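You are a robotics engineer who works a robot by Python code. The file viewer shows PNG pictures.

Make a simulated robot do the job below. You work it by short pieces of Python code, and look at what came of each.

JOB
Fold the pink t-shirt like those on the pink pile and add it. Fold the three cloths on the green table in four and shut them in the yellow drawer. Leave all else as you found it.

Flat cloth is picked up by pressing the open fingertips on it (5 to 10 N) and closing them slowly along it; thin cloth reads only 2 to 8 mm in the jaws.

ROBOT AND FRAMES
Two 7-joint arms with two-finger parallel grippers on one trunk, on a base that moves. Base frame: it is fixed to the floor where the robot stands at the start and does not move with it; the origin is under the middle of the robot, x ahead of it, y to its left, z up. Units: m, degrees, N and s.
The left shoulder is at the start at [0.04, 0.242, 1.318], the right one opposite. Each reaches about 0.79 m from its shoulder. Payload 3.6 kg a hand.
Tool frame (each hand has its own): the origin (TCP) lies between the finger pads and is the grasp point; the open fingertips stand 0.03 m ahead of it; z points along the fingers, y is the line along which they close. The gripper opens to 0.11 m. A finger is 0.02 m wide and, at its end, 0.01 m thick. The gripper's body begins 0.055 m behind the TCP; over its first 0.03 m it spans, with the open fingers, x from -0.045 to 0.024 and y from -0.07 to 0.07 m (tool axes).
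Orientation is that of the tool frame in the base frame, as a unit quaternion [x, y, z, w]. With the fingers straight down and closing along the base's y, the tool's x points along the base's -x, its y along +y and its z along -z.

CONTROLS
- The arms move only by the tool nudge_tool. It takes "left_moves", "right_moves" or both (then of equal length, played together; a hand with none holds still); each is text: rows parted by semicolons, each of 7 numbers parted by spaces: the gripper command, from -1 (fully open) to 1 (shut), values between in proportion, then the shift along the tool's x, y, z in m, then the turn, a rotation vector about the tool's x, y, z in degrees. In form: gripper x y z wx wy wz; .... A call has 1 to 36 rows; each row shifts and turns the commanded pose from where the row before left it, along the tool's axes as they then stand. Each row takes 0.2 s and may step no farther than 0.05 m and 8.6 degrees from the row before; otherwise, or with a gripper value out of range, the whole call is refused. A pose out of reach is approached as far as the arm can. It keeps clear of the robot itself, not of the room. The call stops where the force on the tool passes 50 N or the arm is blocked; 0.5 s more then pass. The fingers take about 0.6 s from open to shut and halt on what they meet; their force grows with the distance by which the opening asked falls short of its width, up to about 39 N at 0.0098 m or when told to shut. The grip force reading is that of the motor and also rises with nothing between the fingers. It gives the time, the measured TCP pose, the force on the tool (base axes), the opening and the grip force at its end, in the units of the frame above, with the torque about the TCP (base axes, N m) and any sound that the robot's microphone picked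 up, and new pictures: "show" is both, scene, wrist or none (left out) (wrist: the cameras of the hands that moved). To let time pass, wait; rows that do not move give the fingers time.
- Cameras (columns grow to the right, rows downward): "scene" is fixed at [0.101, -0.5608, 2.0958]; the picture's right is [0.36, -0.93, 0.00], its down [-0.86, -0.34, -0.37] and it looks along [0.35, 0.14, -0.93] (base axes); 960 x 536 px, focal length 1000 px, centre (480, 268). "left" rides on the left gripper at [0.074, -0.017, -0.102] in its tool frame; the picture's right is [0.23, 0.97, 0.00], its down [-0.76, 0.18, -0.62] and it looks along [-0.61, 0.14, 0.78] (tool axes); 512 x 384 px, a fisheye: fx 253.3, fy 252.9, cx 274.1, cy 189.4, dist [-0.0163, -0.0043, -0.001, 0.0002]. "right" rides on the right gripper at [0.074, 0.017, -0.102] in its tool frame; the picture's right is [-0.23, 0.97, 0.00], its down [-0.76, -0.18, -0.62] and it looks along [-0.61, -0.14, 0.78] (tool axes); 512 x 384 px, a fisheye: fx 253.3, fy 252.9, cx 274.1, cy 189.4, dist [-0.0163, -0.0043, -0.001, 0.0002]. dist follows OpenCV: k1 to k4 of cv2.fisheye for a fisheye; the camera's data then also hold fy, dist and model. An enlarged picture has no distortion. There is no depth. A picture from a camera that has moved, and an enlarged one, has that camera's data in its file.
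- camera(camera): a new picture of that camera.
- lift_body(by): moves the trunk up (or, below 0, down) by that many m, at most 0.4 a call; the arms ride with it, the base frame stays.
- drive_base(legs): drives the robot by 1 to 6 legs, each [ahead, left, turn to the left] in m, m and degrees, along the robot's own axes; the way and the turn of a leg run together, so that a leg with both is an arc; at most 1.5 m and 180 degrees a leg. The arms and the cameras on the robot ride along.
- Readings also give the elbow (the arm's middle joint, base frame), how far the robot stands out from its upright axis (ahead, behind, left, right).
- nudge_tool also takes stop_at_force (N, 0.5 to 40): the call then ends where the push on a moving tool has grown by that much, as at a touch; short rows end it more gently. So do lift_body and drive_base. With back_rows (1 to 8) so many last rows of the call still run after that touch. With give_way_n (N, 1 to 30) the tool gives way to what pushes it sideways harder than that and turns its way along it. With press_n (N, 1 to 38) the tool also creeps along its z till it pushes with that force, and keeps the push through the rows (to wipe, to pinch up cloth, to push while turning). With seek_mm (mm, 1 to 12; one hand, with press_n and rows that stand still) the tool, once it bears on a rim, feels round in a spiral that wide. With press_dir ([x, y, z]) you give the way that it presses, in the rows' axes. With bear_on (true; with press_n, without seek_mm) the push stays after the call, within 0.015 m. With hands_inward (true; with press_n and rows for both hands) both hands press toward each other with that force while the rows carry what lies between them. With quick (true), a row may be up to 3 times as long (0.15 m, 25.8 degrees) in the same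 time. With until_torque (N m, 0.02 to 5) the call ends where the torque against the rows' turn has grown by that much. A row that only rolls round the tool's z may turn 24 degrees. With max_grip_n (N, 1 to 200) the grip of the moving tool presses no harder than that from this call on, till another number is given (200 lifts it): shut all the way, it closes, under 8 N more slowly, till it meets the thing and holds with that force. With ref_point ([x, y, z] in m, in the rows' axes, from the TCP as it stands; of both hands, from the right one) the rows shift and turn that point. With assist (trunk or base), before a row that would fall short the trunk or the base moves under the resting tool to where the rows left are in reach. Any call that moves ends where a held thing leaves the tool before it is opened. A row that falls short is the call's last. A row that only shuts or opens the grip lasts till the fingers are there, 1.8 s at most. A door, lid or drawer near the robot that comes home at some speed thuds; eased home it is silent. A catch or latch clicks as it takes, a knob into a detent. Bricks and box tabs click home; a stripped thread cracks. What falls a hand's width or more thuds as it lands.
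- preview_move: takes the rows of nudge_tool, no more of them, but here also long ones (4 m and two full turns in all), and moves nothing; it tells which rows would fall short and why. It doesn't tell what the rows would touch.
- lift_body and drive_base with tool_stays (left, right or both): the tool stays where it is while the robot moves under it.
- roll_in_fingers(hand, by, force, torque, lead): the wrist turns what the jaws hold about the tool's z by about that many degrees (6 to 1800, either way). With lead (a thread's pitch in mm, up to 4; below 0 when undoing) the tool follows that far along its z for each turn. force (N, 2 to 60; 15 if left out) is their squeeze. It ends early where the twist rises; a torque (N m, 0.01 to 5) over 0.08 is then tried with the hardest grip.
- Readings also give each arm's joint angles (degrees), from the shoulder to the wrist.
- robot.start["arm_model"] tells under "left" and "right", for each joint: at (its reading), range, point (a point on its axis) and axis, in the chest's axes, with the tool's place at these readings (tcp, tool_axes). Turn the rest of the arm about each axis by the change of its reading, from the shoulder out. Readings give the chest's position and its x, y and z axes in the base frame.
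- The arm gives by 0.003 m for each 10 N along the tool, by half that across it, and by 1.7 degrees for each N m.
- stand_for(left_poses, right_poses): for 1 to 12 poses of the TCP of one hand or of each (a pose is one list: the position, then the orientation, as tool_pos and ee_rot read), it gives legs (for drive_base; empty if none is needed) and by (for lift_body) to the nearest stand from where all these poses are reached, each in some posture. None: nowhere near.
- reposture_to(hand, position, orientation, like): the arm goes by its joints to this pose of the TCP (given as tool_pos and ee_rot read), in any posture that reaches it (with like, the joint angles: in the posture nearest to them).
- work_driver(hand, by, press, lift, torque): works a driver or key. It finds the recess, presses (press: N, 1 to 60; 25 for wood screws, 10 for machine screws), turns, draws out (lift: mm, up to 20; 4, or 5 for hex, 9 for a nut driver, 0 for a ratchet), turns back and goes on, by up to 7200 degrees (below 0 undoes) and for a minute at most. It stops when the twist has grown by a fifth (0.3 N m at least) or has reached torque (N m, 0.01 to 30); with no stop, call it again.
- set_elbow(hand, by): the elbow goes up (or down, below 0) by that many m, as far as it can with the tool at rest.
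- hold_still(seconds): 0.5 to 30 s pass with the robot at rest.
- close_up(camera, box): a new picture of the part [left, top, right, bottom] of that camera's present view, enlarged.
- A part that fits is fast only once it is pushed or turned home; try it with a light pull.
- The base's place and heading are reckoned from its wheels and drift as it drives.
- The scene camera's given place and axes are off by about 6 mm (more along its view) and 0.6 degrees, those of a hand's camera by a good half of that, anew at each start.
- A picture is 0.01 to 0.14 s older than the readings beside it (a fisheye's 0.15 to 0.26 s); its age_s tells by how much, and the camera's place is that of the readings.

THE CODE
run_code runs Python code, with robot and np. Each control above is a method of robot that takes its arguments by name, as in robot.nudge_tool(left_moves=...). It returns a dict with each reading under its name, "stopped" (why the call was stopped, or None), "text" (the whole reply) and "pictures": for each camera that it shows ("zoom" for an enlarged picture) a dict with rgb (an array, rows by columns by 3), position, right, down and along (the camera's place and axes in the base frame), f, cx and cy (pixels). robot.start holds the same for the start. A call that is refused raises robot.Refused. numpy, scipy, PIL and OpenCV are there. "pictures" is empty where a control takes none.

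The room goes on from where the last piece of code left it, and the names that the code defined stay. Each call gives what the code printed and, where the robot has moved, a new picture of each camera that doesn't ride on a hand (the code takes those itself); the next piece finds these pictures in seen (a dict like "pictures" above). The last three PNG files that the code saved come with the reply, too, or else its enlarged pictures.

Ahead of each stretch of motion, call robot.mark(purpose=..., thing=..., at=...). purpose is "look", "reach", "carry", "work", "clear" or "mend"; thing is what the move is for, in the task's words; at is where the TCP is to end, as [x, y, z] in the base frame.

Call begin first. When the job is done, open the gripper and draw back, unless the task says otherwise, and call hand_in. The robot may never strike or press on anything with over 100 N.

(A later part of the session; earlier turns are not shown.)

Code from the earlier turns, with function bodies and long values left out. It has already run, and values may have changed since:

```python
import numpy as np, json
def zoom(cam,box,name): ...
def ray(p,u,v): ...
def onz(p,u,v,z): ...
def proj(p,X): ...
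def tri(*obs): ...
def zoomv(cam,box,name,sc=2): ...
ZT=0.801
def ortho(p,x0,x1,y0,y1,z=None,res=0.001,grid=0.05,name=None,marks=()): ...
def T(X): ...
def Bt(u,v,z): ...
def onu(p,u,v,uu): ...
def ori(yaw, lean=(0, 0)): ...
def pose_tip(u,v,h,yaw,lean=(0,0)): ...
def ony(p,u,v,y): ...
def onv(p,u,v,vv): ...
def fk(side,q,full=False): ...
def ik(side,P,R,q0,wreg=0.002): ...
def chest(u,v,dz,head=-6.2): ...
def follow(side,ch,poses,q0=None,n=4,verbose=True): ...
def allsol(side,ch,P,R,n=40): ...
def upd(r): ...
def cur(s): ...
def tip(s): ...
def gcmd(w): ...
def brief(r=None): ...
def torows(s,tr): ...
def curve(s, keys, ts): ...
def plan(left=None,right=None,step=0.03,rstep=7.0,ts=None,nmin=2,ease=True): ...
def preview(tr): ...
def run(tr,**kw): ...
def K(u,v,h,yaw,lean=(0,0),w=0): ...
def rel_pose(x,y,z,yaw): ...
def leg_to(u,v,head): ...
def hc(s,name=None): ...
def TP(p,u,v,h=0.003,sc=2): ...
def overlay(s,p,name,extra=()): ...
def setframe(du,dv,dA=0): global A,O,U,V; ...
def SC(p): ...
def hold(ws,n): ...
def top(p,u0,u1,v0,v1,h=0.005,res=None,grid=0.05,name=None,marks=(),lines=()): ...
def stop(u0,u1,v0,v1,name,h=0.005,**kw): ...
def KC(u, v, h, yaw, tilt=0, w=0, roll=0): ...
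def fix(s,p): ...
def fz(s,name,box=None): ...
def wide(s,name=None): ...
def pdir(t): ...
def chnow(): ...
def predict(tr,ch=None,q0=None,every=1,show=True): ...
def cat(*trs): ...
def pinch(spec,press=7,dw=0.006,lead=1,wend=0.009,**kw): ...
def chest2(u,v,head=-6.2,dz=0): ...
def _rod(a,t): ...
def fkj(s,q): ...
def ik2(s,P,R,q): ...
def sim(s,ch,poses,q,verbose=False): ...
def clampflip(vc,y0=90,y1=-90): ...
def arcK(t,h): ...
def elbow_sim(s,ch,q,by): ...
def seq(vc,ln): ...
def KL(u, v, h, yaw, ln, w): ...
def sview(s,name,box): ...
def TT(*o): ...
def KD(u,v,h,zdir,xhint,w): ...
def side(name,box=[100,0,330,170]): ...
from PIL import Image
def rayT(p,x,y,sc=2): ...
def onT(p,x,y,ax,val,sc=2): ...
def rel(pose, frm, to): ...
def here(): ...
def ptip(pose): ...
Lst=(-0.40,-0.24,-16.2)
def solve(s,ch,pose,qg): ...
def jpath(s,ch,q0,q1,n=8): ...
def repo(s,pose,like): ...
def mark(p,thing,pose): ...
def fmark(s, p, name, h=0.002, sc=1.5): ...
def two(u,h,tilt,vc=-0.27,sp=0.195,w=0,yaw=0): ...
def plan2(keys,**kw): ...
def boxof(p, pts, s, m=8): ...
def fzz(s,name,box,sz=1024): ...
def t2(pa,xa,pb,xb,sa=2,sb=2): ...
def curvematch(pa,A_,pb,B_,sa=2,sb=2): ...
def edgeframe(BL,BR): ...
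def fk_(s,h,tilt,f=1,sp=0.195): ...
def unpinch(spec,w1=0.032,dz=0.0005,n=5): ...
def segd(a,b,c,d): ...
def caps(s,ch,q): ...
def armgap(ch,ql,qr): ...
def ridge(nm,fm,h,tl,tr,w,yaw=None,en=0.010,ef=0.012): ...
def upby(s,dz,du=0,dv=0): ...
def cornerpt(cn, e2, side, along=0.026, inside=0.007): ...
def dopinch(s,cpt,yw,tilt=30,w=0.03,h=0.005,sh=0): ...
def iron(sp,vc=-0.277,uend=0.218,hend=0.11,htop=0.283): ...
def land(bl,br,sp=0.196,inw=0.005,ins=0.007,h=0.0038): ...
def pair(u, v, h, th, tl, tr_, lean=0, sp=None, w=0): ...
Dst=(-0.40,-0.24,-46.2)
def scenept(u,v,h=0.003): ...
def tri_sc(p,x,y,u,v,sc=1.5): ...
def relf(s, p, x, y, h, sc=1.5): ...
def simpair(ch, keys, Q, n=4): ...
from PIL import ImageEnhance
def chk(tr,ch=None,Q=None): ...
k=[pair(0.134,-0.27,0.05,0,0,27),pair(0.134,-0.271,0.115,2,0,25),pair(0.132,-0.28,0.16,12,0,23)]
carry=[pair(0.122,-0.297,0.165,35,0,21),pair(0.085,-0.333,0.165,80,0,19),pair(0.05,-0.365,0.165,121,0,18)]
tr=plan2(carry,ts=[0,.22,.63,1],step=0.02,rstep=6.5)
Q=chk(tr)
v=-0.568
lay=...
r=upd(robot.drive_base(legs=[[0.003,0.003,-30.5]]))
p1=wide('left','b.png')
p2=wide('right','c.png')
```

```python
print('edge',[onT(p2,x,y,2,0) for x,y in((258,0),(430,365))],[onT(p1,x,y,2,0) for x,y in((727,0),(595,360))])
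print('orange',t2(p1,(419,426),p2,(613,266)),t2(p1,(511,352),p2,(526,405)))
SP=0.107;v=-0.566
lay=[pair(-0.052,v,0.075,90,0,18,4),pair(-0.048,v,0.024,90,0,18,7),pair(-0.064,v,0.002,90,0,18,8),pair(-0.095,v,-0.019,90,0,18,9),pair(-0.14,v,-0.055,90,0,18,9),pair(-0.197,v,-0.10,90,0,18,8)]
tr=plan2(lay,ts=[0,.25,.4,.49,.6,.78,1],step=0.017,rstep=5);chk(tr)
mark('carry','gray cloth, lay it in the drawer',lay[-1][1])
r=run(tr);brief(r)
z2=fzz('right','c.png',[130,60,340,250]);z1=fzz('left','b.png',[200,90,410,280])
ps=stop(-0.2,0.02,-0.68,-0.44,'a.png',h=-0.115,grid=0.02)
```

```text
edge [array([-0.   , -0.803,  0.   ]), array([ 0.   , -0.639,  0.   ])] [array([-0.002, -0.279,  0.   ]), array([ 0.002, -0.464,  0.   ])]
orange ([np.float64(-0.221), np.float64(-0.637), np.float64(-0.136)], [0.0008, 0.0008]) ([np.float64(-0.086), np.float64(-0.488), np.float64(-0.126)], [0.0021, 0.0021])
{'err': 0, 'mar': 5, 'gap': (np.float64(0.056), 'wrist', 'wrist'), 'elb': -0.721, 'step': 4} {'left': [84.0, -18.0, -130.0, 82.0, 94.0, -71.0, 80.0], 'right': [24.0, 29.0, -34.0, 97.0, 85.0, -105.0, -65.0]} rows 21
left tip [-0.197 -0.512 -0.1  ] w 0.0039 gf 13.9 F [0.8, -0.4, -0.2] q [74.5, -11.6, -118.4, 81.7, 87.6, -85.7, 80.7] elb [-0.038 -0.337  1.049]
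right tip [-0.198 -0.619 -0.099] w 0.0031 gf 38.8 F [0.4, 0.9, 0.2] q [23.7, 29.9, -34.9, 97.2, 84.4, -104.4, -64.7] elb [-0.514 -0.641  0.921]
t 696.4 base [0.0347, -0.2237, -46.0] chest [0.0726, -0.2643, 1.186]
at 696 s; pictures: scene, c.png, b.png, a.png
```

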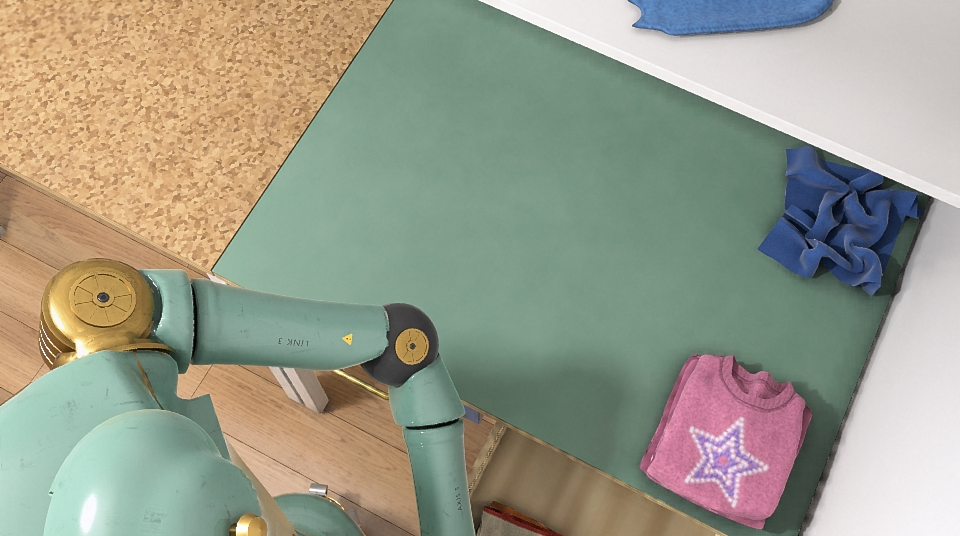

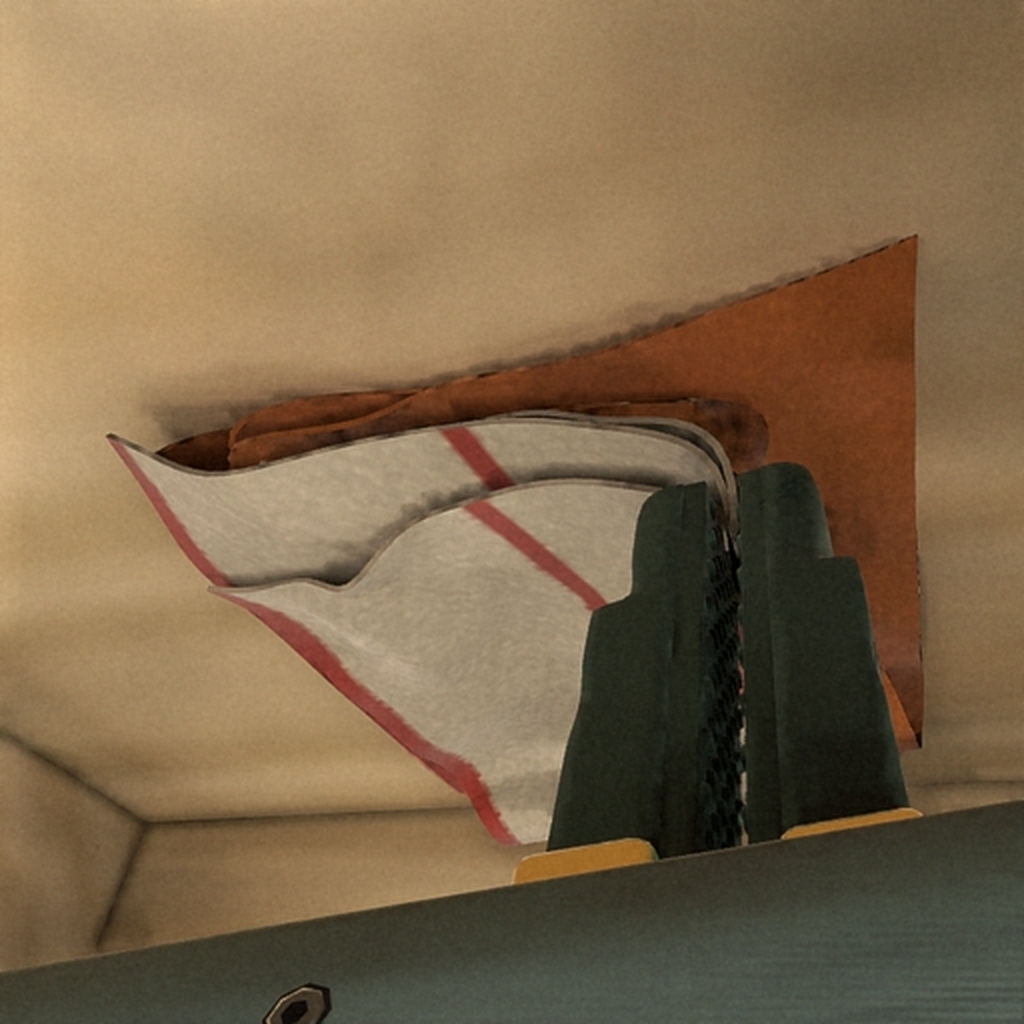

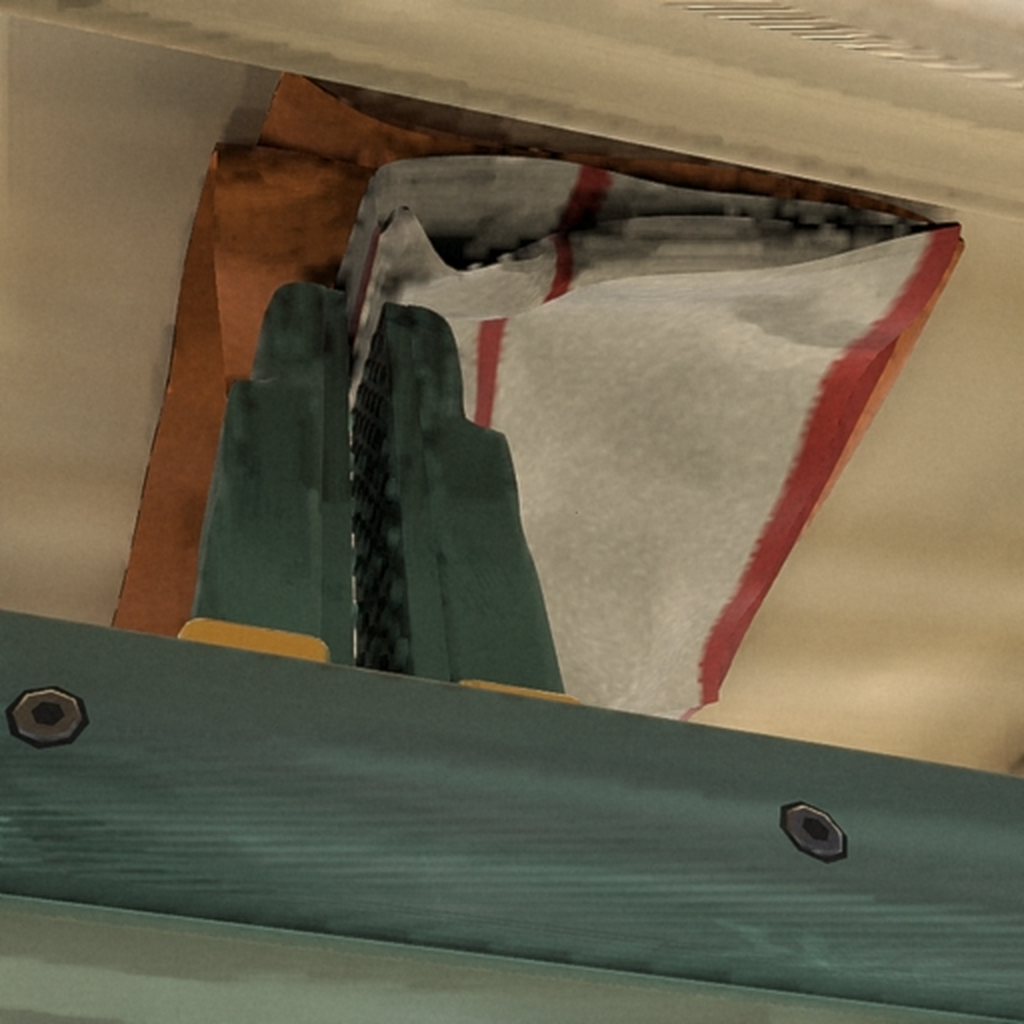

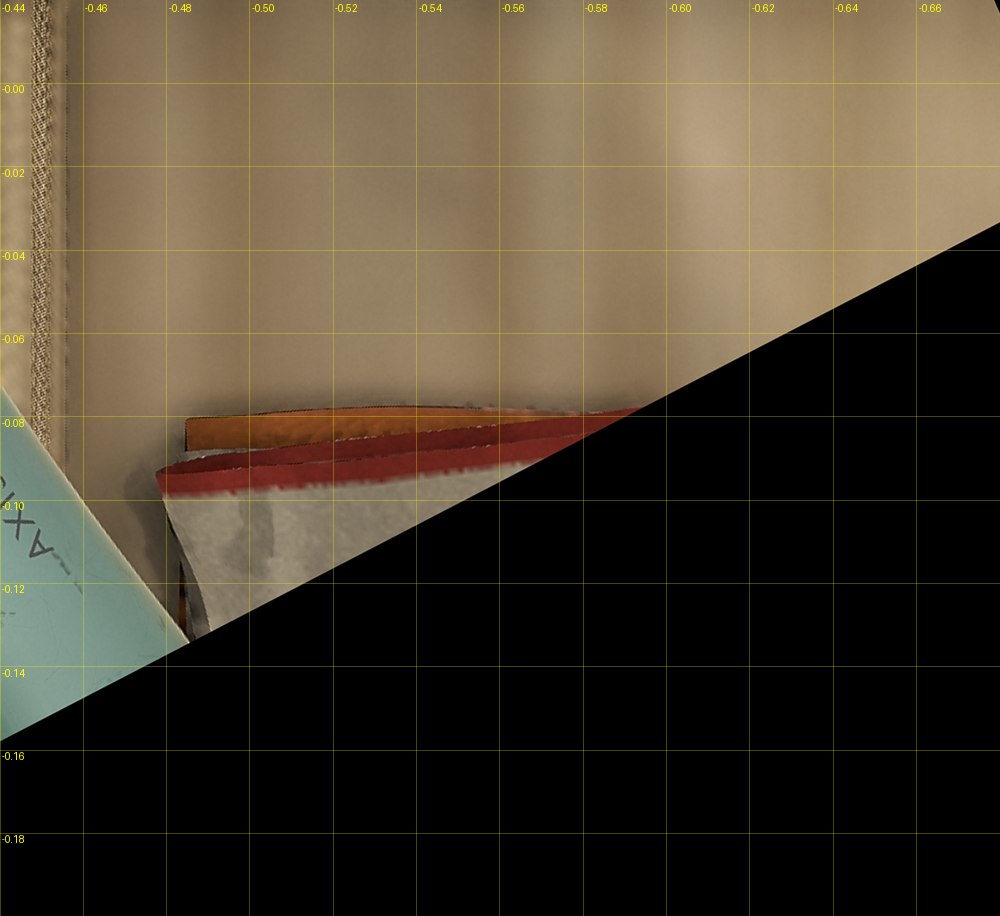

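```python
ks=[pair(-0.199,v,-0.105,90,0,18,7,w=0.0),pair(-0.2,v,-0.106,90,0,18,6,w=0.016),pair(-0.2,v,-0.106,90,0,18,6,w=0.016)]
mark('clear','gray cloth in the drawer',pair(-0.17,v,0.0,90,0,14,0)[1])
r=run({'left':[k[0] for k in ks],'right':[k[1] for k in ks]})
ks=[pair(-0.226,v,-0.104,90,0,16,-7,w=0.018),pair(-0.222,v,-0.065,90,0,15,-5,w=0.022),pair(-0.17,v,0.005,90,0,13,0,w=0.03,sp=0.12)]
for k in ks[:1]:
    print([T(P+R@np.array([x,y,-0.055]))-[0,0,ZT] for P,R,w in k[1:] for x in(0.024,) for y in(-0.07,0.07)])
r=run(plan2(ks,ts=[0,.3,.58,1],step=0.018,rstep=5));brief(r)
def drawerview(h):
    global z1,z2
    z1=fzz('left','b.png',[185,45,375,215]);z2=fzz('right','c.png',[165,30,355,200])
    I1=top(z1,-0.27,-0.05,-0.68,-0.46,h=h,grid=0.02,res=0.0003);I2=top(z2,-0.27,-0.05,-0.68,-0.46,h=h,grid=0.02,res=0.0003)
    I=Image.new('RGB',(I1.width*2,I1.height));I.paste(I1,(0,0));I.paste(I2,(I1.width,0));ImageEnhance.Brightness(I).enhance(1.3).save('a.png')
drawerview(-0.12)
```

```text
[array([-0.147, -0.666, -0.038]), array([-0.286, -0.666, -0.021])]
left tip [-0.171 -0.506  0.005] w 0.0297 gf 0.0 F [0.6, 0.4, -0.4] q [87.7, -0.2, -108.7, 98.3, 101.7, -87.6, 77.4] elb [ 0.027 -0.315  1.115]
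right tip [-0.17  -0.626  0.005] w 0.0291 gf 0.0 F [0.1, 0.0, 0.3] q [43.8, 31.3, -46.0, 102.9, 106.6, -128.3, -33.1] elb [-0.454 -0.694  0.968]
t 700.0 base [0.0347, -0.2237, -46.0] chest [0.0729, -0.2645, 1.1856]
at 700 s; pictures: scene, b.png, c.png, a.png
```

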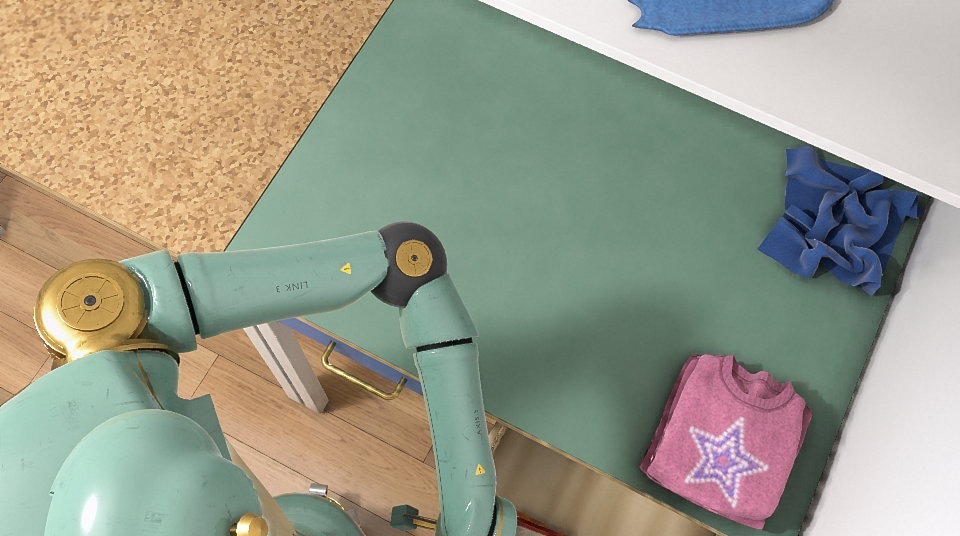

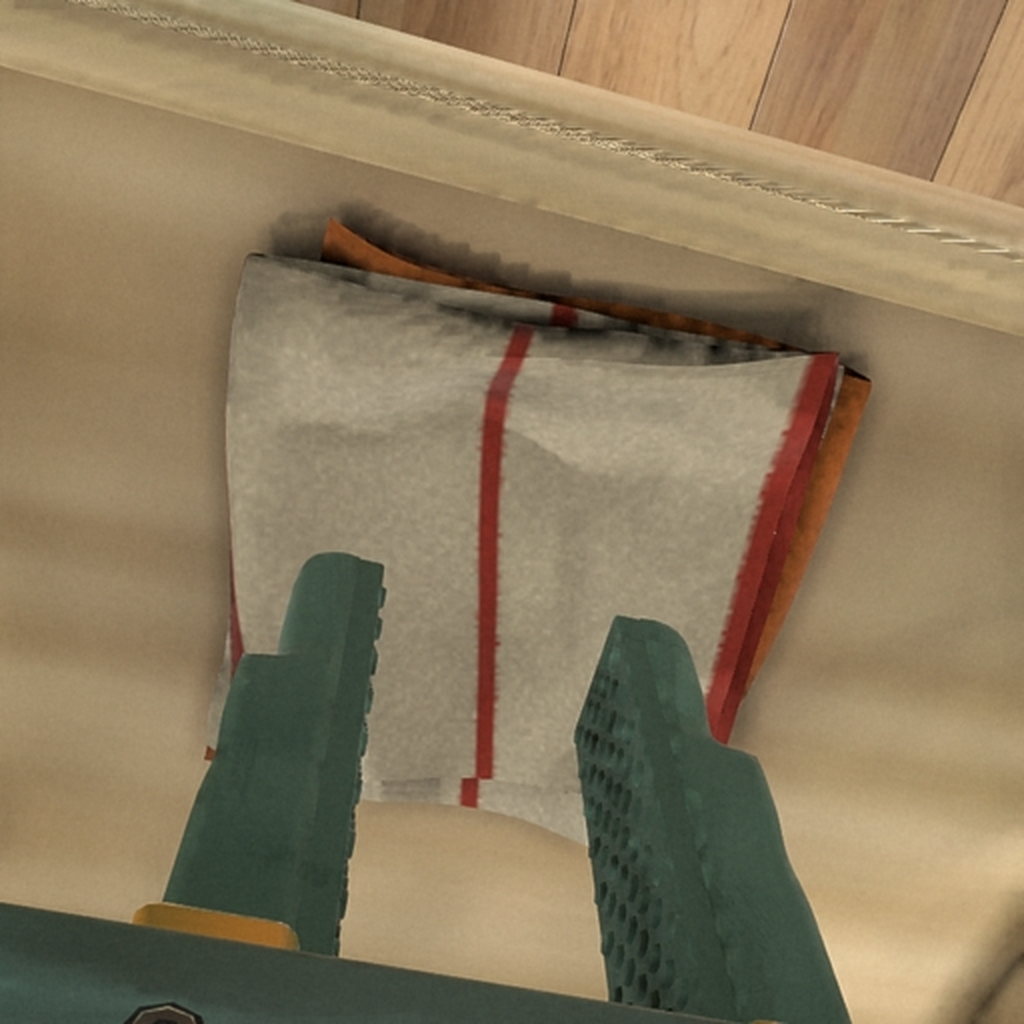

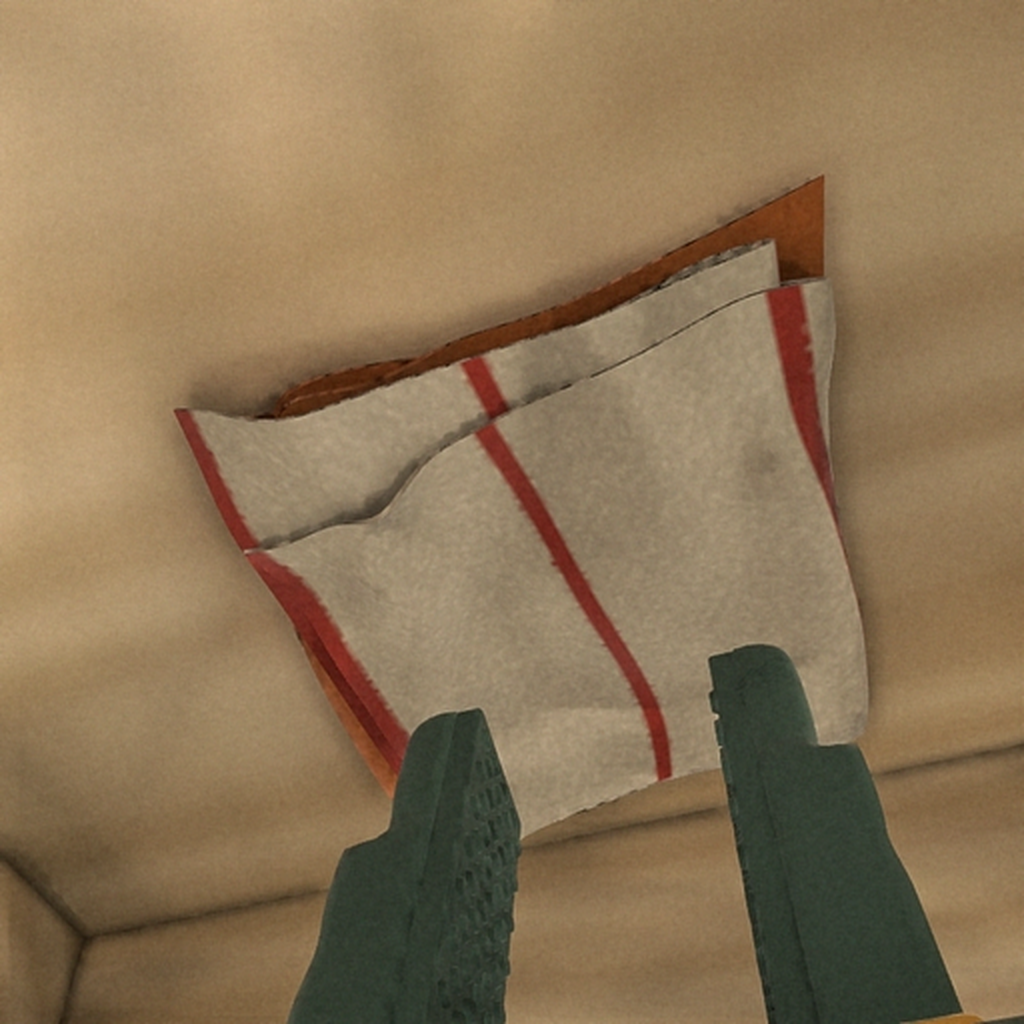

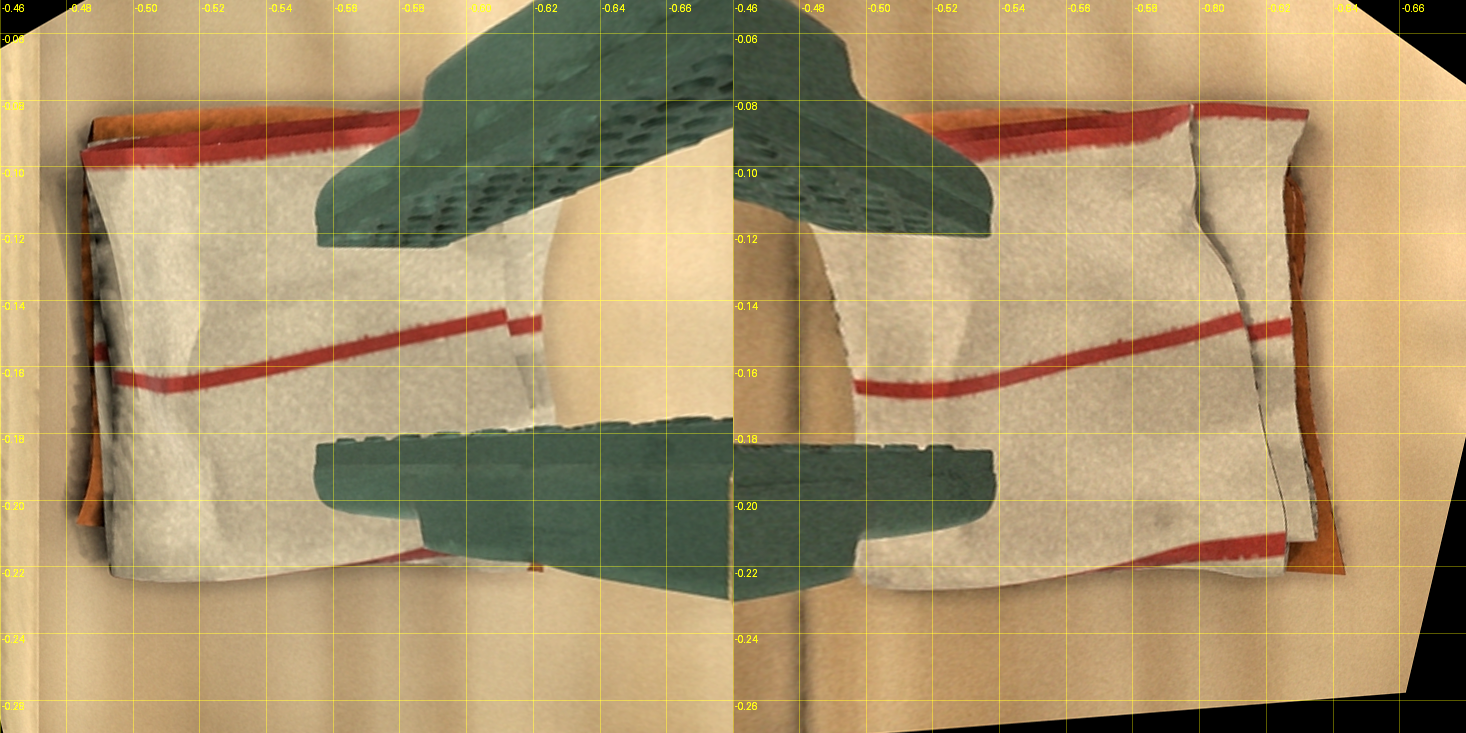

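```python
ql=np.array([85,20,-100,70,80,-90,130.])
for st in((-0.23,-0.245,-56.2),(-0.23,-0.245,-62.2),(-0.25,-0.245,-62.2),(-0.25,-0.245,-68.2),(-0.27,-0.245,-68.2),(-0.245,-0.25,-58.2)):
    chG=chest2(*st)
    for tl in(30,38):
        q,i=sim('left',chG,[KC(0.30,-0.62,0.08,-15,tl),KC(0.386,-0.696,0.0,-9,tl)],ql);print(st,tl,q.round(0),i)
    for pk in(KC(0.12,-0.42,0.15,0,30),KC(0.10,-0.38,0.16,0,30)):
        p=rel(pk,Lst,st);q,i=sim('right',chG,[p],np.array([83,31,-79,109,83,-102,98.]));print('   park',ptip(p),i)
```

```text
(-0.23, -0.245, -56.2) 30 [ 80.  -4. -95.  17.  73. -67.  95.] {'step': 23, 'margin': 15, 'err': np.float64(0.028), 'elbv': np.float64(-0.403), 'path': 72}
(-0.23, -0.245, -56.2) 38 [  83.   -3. -119.   24.   83.  -62.  106.] {'step': 24, 'margin': 20, 'err': np.float64(0.022), 'elbv': np.float64(-0.398), 'path': 88}
   park [ 0.059 -0.723  0.155] {'step': 1, 'margin': 36, 'err': np.float64(0.0), 'elbv': np.float64(-0.751), 'path': 1}
   park [ 0.07  -0.679  0.165] {'step': 4, 'margin': 33, 'err': np.float64(0.0), 'elbv': np.float64(-0.749), 'path': 9}
(-0.23, -0.245, -62.2) 30 [ 80.  -1. -94.  10.  79. -68.  90.] {'step': 30, 'margin': 8, 'err': np.float64(0.012), 'elbv': np.float64(-0.412), 'path': 92}
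(-0.23, -0.245, -62.2) 38 [  79.    1. -100.   18.   71.  -68.  102.] {'step': 29, 'margin': 16, 'err': np.float64(0.0), 'elbv': np.float64(-0.425), 'path': 91}
   park [ 0.008 -0.75   0.155] {'step': 1, 'margin': 36, 'err': np.float64(0.0), 'elbv': np.float64(-0.742), 'path': 1}
   park [ 0.023 -0.708  0.165] {'step': 4, 'margin': 33, 'err': np.float64(0.0), 'elbv': np.float64(-0.741), 'path': 9}
(-0.25, -0.245, -62.2) 30 [ 80.  12. -93.  31.  73. -70. 100.] {'step': 20, 'margin': 29, 'err': np.float64(0.022), 'elbv': np.float64(-0.401), 'path': 71}
(-0.25, -0.245, -62.2) 38 [ 80.   4. -99.  20.  70. -66. 101.] {'step': 20, 'margin': 18, 'err': np.float64(0.008), 'elbv': np.float64(-0.417), 'path': 84}
   park [-0.012 -0.75   0.155] {'step': 1, 'margin': 36, 'err': np.float64(0.0), 'elbv': np.float64(-0.742), 'path': 1}
   park [ 0.003 -0.708  0.165] {'step': 4, 'margin': 33, 'err': np.float64(0.0), 'elbv': np.float64(-0.741), 'path': 9}
(-0.25, -0.245, -68.2) 30 [ 81.  16. -96.  28.  80. -72.  99.] {'step': 22, 'margin': 26, 'err': np.float64(0.0), 'elbv': np.float64(-0.426), 'path': 86}
(-0.25, -0.245, -68.2) 38 [  81.   19. -101.   38.   71.  -73.  113.] {'step': 17, 'margin': 30, 'err': np.float64(0.0), 'elbv': np.float64(-0.416), 'path': 81}
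   park [-0.066 -0.772  0.155] {'step': 1, 'margin': 36, 'err': np.float64(0.0), 'elbv': np.float64(-0.727), 'path': 1}
   park [-0.047 -0.732  0.165] {'step': 4, 'margin': 33, 'err': np.float64(0.0), 'elbv': np.float64(-0.727), 'path': 9}
(-0.27, -0.245, -68.2) 30 [ 80.  12. -94.  16.  81. -67.  89.] {'step': 28, 'margin': 14, 'err': np.float64(0.003), 'elbv': np.float64(-0.439), 'path': 96}
(-0.27, -0.245, -68.2) 38 [  80.   16. -100.   29.   72.  -69.  105.] {'step': 22, 'margin': 27, 'err': np.float64(0.0), 'elbv': np.float64(-0.424), 'path': 87}
   park [-0.086 -0.772  0.155] {'step': 1, 'margin': 36, 'err': np.float64(0.0), 'elbv': np.float64(-0.727), 'path': 1}
   park [-0.067 -0.732  0.165] {'step': 4, 'margin': 33, 'err': np.float64(0.0), 'elbv': np.float64(-0.727), 'path': 9}
(-0.245, -0.25, -58.2) 30 [  81.   -4. -108.    9.   90.  -62.   87.] {'step': 36, 'margin': 7, 'err': np.float64(0.022), 'elbv': np.float64(-0.418), 'path': 94}
(-0.245, -0.25, -58.2) 38 [ 79.   6. -96.  32.  63. -69. 107.] {'step': 20, 'margin': 28, 'err': np.float64(0.022), 'elbv': np.float64(-0.396), 'path': 73}
   park [ 0.027 -0.738  0.155] {'step': 1, 'margin': 36, 'err': np.float64(0.0), 'elbv': np.float64(-0.754), 'path': 1}
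   park [ 0.039 -0.694  0.165] {'step': 4, 'margin': 33, 'err': np.float64(0.0), 'elbv': np.float64(-0.752), 'path': 9}
at 700 s; pictures: none, as the robot has not moved
```

```python
Bst=(-0.232,-0.236,-66.2);Dn=here()
parkL=KC(0.085,-0.46,0.16,0,30,0.038);park=rel(parkL,Lst,Dn);print('park D',ptip(park),'park B',ptip(rel(parkL,Lst,Bst)))
preB=KC(0.33,-0.645,0.075,-12,34,0.038);pre=rel(preB,Bst,Dn);print('pre D',ptip(pre))
kL=[KC(-0.12,-0.495,0.09,-70,6,0.032),KC(0.06,-0.47,0.115,-25,22,0.036),pre]
kR=[KC(-0.16,-0.64,0.10,62,16,0.032),KC(-0.13,-0.66,0.155,12,24,0.036),park]
tr=plan(left=kL,right=kR,ts=[0,.27,.64,1],step=0.035,rstep=8)
Q=chk(tr)
chB=chest2(*Bst)
path=[KC(0.386,-0.696,0.003,-9,35),KC(0.38,-0.6,0.012,-15,33),KC(0.365,-0.46,0.012,-28,30),KC(0.27,-0.335,0.012,-25,30)]
q=Q['left']
for k in path:
    q,i=sim('left',chB,[k],q);print(ptip(k),q.round(0),i)
for f in np.linspace(0.2,1,5):
    st=[a+(b-a)*f for a,b in zip(Bst,Lst)];c=chest2(*st);q,i=sim('left',c,[path[-1]],q)
    pts=[T(c[1]@x+c[0])[1] for x in fkj('right',Q['right'])[2]];print(np.round(st,2),q.round(0),i,armgap(c,q,Q['right']),'right v min',min(pts))
```

```text
park D [-0.081 -0.672  0.165] park B [-0.083 -0.756  0.165]
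pre D [ 0.277 -0.425  0.081]
{'err': 0, 'mar': 23, 'gap': (np.float64(0.054), 'body', 'body'), 'elb': -0.748, 'step': 9} {'left': [101.0, 29.0, -117.0, 79.0, 87.0, -86.0, 134.0], 'right': [65.0, 34.0, -56.0, 119.0, 87.0, -122.0, 97.0]} rows 17
[ 0.394 -0.697  0.009] [  84.   10. -113.   28.   86.  -69.  107.] {'step': 20, 'margin': 26, 'err': np.float64(0.0), 'elbv': np.float64(-0.423), 'path': 51}
[ 0.388 -0.602  0.017] [  94.   36. -119.   77.   76.  -72.  125.] {'step': 19, 'margin': 28, 'err': np.float64(0.0), 'elbv': np.float64(-0.394), 'path': 48}
[ 0.373 -0.464  0.017] [  98.   64. -125.  109.   60.  -68.  119.] {'step': 8, 'margin': 22, 'err': np.float64(0.0), 'elbv': np.float64(-0.296), 'path': 33}
[ 0.278 -0.339  0.017] [  93.   81. -132.  138.   45.  -85.  140.] {'step': 6, 'margin': 6, 'err': np.float64(0.0), 'elbv': np.float64(-0.161), 'path': 29}
[ -0.27  -0.24 -56.2 ] [  96.   67. -128.  127.   51.  -78.  131.] {'step': 4, 'margin': 8, 'err': np.float64(0.0), 'elbv': np.float64(-0.066), 'path': 14} (np.float64(0.339), 'body', 'body') right v min -0.728
[ -0.3   -0.24 -46.2 ] [  97.   53. -125.  114.   57.  -69.  119.] {'step': 4, 'margin': 19, 'err': np.float64(0.0), 'elbv': np.float64(-0.053), 'path': 15} (np.float64(0.284), 'wrist', 'body') right v min -0.74
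[ -0.33  -0.24 -36.2 ] [  97.   37. -122.   98.   63.  -61.  106.] {'step': 5, 'margin': 23, 'err': np.float64(0.0), 'elbv': np.float64(-0.049), 'path': 16} (np.float64(0.224), 'wrist', 'body') right v min -0.736
[ -0.37  -0.24 -26.2 ] [  94.   21. -119.   78.   73.  -53.   87.] {'step': 6, 'margin': 26, 'err': np.float64(0.0), 'elbv': np.float64(-0.056), 'path': 20} (np.float64(0.163), 'wrist', 'body') right v min -0.717
[ -0.4   -0.24 -16.2 ] [  88.    2. -113.   48.   88.  -49.   59.] {'step': 10, 'margin': 25, 'err': np.float64(0.0), 'elbv': np.float64(-0.085), 'path': 30} (np.float64(0.11), 'wrist', 'body') right v min -0.684
at 700 s; pictures: none, as the robot has not moved
```

```python
def elb(s,c,q): p=fkj(s,q)[2];return T(c[1]@p[3]+c[0]),T(c[1]@p[5]+c[0])
q=Q['left'];print('pre',elb('left',chB,q))
for k in path:
    q,i=sim('left',chB,[k],q);print(ptip(k),elb('left',chB,q))
for f in np.linspace(0.2,1,5):
    st=[a+(b-a)*f for a,b in zip(Bst,Lst)];c=chest2(*st);q,i=sim('left',c,[path[-1]],q);print(elb('left',c,q))
p1=wide('left','b.png');p2=wide('right','c.png')
```

```text
pre (array([ 0.268, -0.359,  1.187]), array([ 0.216, -0.619,  1.071]))
[ 0.394 -0.697  0.009] (array([ 0.186, -0.423,  1.1  ]), array([ 0.269, -0.678,  0.99 ]))
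[ 0.388 -0.602  0.017] (array([ 0.288, -0.324,  1.153]), array([ 0.272, -0.571,  1.003]))
[ 0.373 -0.464  0.017] (array([ 0.326, -0.178,  1.171]), array([ 0.275, -0.412,  1.009]))
[ 0.278 -0.339  0.017] (array([ 0.312, -0.086,  1.161]), array([ 0.178, -0.292,  1.009]))
(array([ 0.27 , -0.066,  1.164]), array([ 0.178, -0.292,  1.009]))
(array([ 0.22 , -0.053,  1.167]), array([ 0.178, -0.292,  1.009]))
(array([ 0.162, -0.049,  1.164]), array([ 0.178, -0.292,  1.009]))
(array([ 0.094, -0.056,  1.153]), array([ 0.178, -0.292,  1.009]))
(array([ 0.01 , -0.085,  1.122]), array([ 0.178, -0.292,  1.009]))
at 700 s; pictures: b.png, c.png
```

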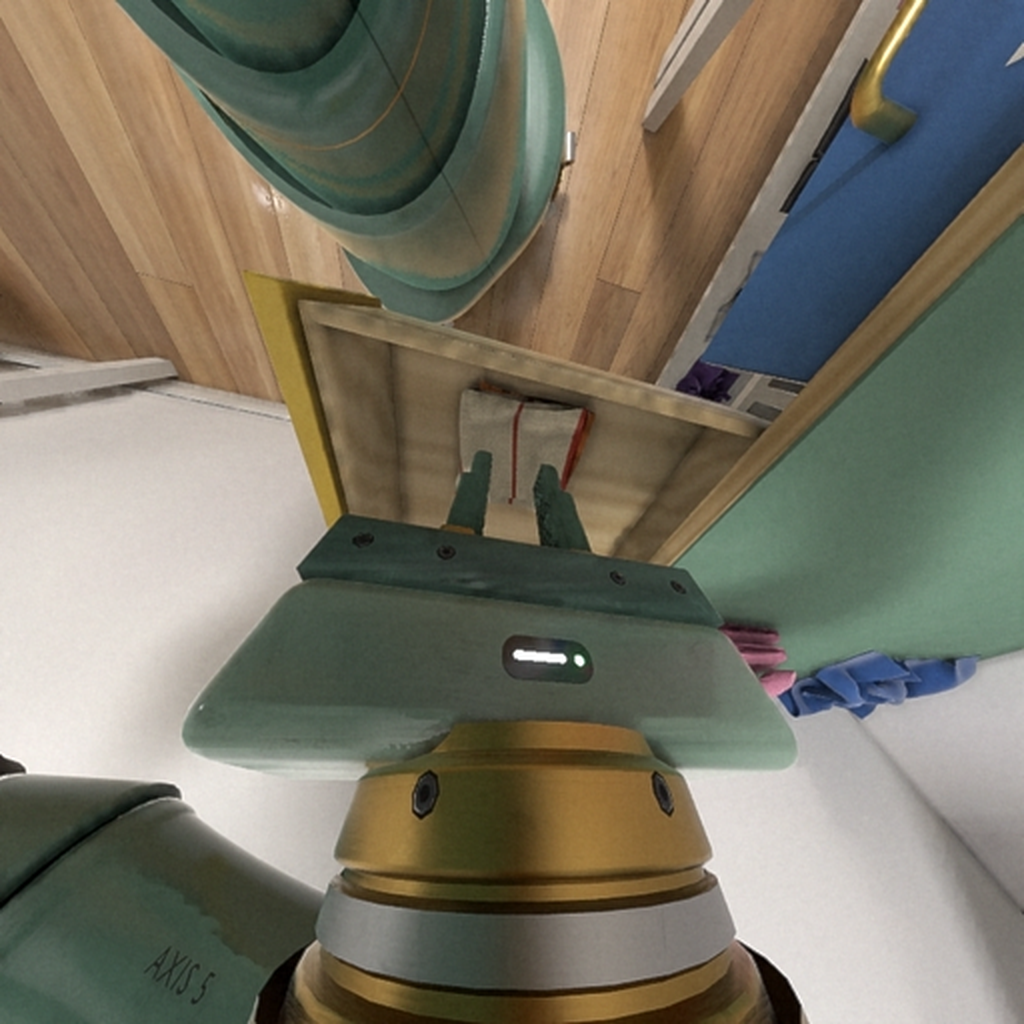

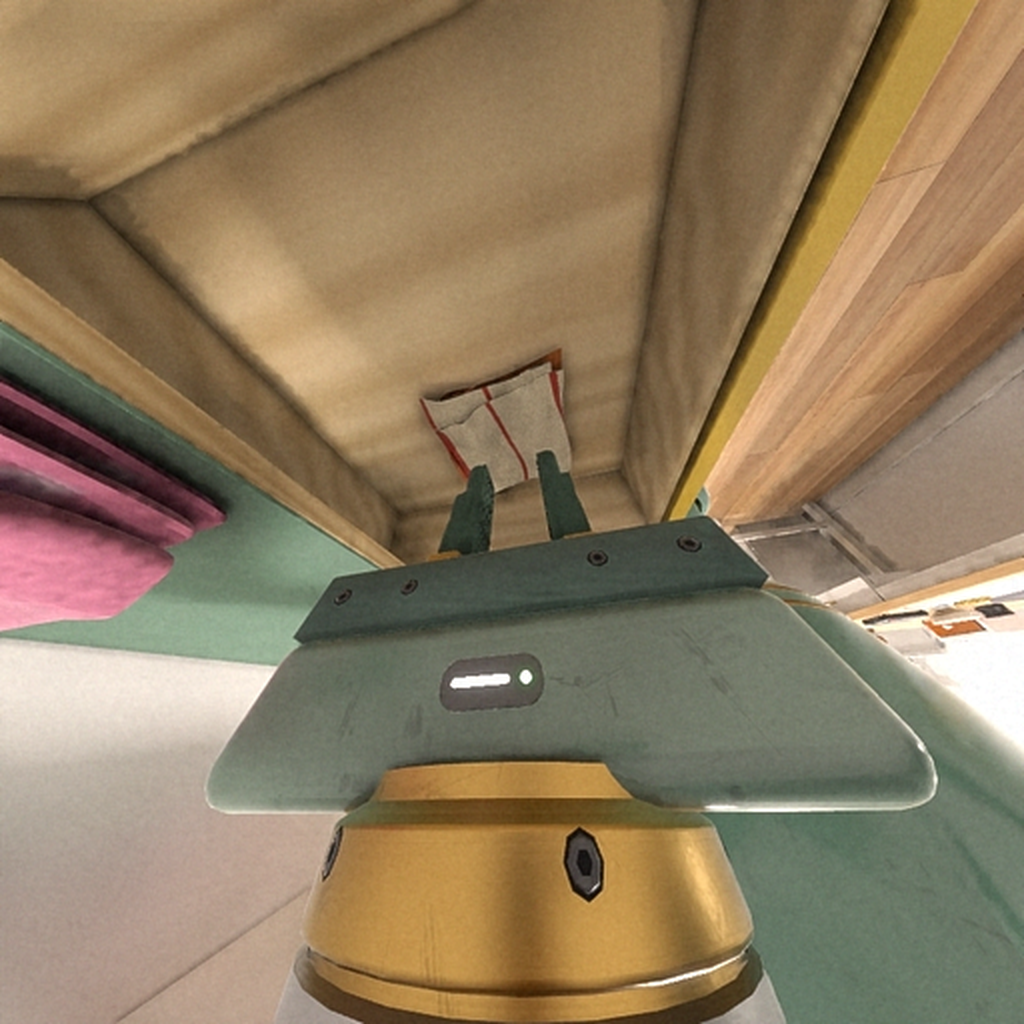

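```python
import inspect
print(here(), tip('left'), tip('right'))
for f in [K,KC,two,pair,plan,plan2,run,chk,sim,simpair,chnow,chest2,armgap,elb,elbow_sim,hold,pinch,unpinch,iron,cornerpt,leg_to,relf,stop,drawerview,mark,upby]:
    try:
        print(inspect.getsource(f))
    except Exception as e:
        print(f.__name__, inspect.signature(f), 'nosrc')
```

```text
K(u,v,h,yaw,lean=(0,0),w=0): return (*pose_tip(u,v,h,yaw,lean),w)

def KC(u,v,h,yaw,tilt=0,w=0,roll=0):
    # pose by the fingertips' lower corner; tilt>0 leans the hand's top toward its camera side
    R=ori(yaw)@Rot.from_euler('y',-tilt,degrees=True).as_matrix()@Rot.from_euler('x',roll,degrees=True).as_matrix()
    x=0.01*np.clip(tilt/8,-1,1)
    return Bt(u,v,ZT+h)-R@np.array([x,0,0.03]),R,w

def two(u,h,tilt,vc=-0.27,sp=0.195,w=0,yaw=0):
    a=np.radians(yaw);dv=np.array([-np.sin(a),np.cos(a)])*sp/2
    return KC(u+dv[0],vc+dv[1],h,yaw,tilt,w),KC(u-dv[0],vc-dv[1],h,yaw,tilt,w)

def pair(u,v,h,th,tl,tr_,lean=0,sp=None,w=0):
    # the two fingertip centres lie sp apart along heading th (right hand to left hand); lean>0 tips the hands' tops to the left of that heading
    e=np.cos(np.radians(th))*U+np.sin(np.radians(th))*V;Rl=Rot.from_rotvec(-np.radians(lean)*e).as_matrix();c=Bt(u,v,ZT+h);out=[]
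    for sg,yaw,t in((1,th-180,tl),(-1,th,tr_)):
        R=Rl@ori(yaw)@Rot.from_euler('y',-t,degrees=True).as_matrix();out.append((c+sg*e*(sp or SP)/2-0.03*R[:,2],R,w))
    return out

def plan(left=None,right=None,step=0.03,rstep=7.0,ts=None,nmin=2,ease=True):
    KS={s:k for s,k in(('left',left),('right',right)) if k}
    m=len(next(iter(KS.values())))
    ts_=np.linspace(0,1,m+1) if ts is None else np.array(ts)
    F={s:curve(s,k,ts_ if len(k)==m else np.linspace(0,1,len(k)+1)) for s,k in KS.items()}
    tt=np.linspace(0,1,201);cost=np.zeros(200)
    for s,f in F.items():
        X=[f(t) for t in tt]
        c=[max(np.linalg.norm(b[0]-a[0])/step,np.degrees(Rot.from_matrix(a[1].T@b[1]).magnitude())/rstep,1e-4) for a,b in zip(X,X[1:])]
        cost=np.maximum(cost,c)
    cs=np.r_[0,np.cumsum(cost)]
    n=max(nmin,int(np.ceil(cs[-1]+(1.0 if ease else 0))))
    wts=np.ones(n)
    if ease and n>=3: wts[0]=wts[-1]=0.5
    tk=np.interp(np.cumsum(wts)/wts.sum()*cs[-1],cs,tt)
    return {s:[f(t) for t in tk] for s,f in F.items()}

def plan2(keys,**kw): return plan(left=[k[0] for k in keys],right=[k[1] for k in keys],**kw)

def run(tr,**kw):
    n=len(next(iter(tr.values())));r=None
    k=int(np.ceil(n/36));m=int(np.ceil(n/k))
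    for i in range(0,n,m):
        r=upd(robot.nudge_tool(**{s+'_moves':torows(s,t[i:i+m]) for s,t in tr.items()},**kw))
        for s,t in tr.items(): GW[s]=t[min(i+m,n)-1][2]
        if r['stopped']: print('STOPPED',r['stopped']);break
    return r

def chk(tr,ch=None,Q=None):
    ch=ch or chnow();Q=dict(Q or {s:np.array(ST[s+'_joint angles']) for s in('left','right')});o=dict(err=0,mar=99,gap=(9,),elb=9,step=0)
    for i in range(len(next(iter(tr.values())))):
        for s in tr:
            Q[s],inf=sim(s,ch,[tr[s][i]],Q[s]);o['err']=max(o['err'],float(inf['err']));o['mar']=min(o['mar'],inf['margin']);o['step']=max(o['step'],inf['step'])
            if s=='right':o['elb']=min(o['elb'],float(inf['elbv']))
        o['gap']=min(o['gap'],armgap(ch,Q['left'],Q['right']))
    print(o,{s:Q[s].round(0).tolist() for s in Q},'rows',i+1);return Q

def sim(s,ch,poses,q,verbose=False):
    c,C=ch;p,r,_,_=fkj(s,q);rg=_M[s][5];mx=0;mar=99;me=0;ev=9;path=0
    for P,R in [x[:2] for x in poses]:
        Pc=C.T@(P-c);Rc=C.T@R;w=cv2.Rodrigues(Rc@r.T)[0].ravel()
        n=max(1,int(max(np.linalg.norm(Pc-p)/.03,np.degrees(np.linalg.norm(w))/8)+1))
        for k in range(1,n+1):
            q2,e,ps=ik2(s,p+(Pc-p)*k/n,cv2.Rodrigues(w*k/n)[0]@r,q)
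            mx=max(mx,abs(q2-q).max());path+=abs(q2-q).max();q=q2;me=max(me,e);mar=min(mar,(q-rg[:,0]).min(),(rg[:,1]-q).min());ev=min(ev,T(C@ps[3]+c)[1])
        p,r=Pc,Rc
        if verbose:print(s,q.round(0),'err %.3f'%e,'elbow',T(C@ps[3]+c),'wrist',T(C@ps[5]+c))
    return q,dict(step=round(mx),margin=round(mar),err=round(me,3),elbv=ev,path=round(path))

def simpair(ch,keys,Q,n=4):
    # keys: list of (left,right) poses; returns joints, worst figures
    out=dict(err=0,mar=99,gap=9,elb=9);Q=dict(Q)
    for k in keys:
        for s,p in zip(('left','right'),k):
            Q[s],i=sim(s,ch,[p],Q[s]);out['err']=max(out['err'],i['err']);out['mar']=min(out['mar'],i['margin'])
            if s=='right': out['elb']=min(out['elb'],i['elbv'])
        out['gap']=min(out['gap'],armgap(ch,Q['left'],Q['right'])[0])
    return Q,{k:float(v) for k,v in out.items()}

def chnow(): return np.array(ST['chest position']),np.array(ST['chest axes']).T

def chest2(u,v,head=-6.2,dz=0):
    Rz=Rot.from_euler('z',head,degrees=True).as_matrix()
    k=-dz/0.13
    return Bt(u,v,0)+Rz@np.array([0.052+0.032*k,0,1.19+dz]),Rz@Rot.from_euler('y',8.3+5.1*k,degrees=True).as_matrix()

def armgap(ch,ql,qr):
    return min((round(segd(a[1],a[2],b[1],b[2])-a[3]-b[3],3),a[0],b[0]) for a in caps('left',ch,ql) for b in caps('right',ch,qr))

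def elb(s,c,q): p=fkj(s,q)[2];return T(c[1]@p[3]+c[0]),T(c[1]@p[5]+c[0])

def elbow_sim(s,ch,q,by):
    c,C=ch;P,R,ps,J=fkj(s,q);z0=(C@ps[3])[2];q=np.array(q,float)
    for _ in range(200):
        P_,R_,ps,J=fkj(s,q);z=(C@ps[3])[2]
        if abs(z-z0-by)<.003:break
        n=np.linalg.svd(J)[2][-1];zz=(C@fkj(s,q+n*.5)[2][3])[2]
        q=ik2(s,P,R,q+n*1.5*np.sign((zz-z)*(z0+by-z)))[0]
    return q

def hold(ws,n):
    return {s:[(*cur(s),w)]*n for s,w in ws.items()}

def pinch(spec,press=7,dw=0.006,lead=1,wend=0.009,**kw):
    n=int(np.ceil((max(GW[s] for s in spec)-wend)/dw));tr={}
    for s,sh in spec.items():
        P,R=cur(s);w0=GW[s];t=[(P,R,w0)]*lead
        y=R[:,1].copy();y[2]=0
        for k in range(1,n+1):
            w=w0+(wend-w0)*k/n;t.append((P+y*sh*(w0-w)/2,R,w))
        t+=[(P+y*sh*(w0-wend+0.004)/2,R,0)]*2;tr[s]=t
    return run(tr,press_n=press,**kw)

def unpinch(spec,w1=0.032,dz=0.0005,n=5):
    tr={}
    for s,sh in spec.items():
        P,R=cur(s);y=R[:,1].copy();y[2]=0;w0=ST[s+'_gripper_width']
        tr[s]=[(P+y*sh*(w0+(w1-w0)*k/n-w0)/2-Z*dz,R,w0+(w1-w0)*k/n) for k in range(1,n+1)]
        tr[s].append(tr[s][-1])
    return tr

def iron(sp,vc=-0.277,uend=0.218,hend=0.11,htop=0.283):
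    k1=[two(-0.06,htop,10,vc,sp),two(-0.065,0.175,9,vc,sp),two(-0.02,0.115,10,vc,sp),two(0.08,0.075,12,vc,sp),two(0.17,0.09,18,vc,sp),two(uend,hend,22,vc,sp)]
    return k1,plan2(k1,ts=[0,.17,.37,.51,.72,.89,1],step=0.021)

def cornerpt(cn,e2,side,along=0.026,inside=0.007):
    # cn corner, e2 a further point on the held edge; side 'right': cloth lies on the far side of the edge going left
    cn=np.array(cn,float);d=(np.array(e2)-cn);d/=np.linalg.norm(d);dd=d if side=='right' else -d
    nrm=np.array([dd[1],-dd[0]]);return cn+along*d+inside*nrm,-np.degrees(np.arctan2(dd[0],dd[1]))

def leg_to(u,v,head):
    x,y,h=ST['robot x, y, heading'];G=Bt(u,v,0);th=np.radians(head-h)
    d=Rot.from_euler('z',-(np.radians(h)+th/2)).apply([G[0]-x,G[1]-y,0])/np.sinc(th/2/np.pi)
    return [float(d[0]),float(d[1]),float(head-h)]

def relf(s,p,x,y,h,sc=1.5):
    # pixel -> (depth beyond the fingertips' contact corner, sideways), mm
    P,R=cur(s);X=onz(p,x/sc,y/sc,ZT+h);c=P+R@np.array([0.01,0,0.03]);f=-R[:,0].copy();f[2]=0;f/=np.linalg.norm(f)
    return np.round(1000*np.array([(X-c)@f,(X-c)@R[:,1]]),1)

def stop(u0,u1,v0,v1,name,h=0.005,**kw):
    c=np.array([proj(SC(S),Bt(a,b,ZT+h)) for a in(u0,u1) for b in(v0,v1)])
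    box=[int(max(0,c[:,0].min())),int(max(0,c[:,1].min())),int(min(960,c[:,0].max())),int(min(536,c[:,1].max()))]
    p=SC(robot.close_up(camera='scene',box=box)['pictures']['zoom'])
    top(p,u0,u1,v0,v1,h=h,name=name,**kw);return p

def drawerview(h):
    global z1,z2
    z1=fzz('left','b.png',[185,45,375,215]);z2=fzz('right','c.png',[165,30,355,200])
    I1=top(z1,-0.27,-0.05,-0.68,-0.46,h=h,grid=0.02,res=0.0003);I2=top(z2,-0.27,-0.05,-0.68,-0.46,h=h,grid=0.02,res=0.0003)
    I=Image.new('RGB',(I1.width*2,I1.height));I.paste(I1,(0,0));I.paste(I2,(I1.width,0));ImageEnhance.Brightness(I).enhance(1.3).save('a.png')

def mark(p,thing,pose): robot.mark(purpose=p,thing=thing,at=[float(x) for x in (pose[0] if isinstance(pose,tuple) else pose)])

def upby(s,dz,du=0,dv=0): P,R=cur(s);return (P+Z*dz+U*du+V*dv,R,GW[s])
at 700 s; pictures: none, as the robot has not moved
```

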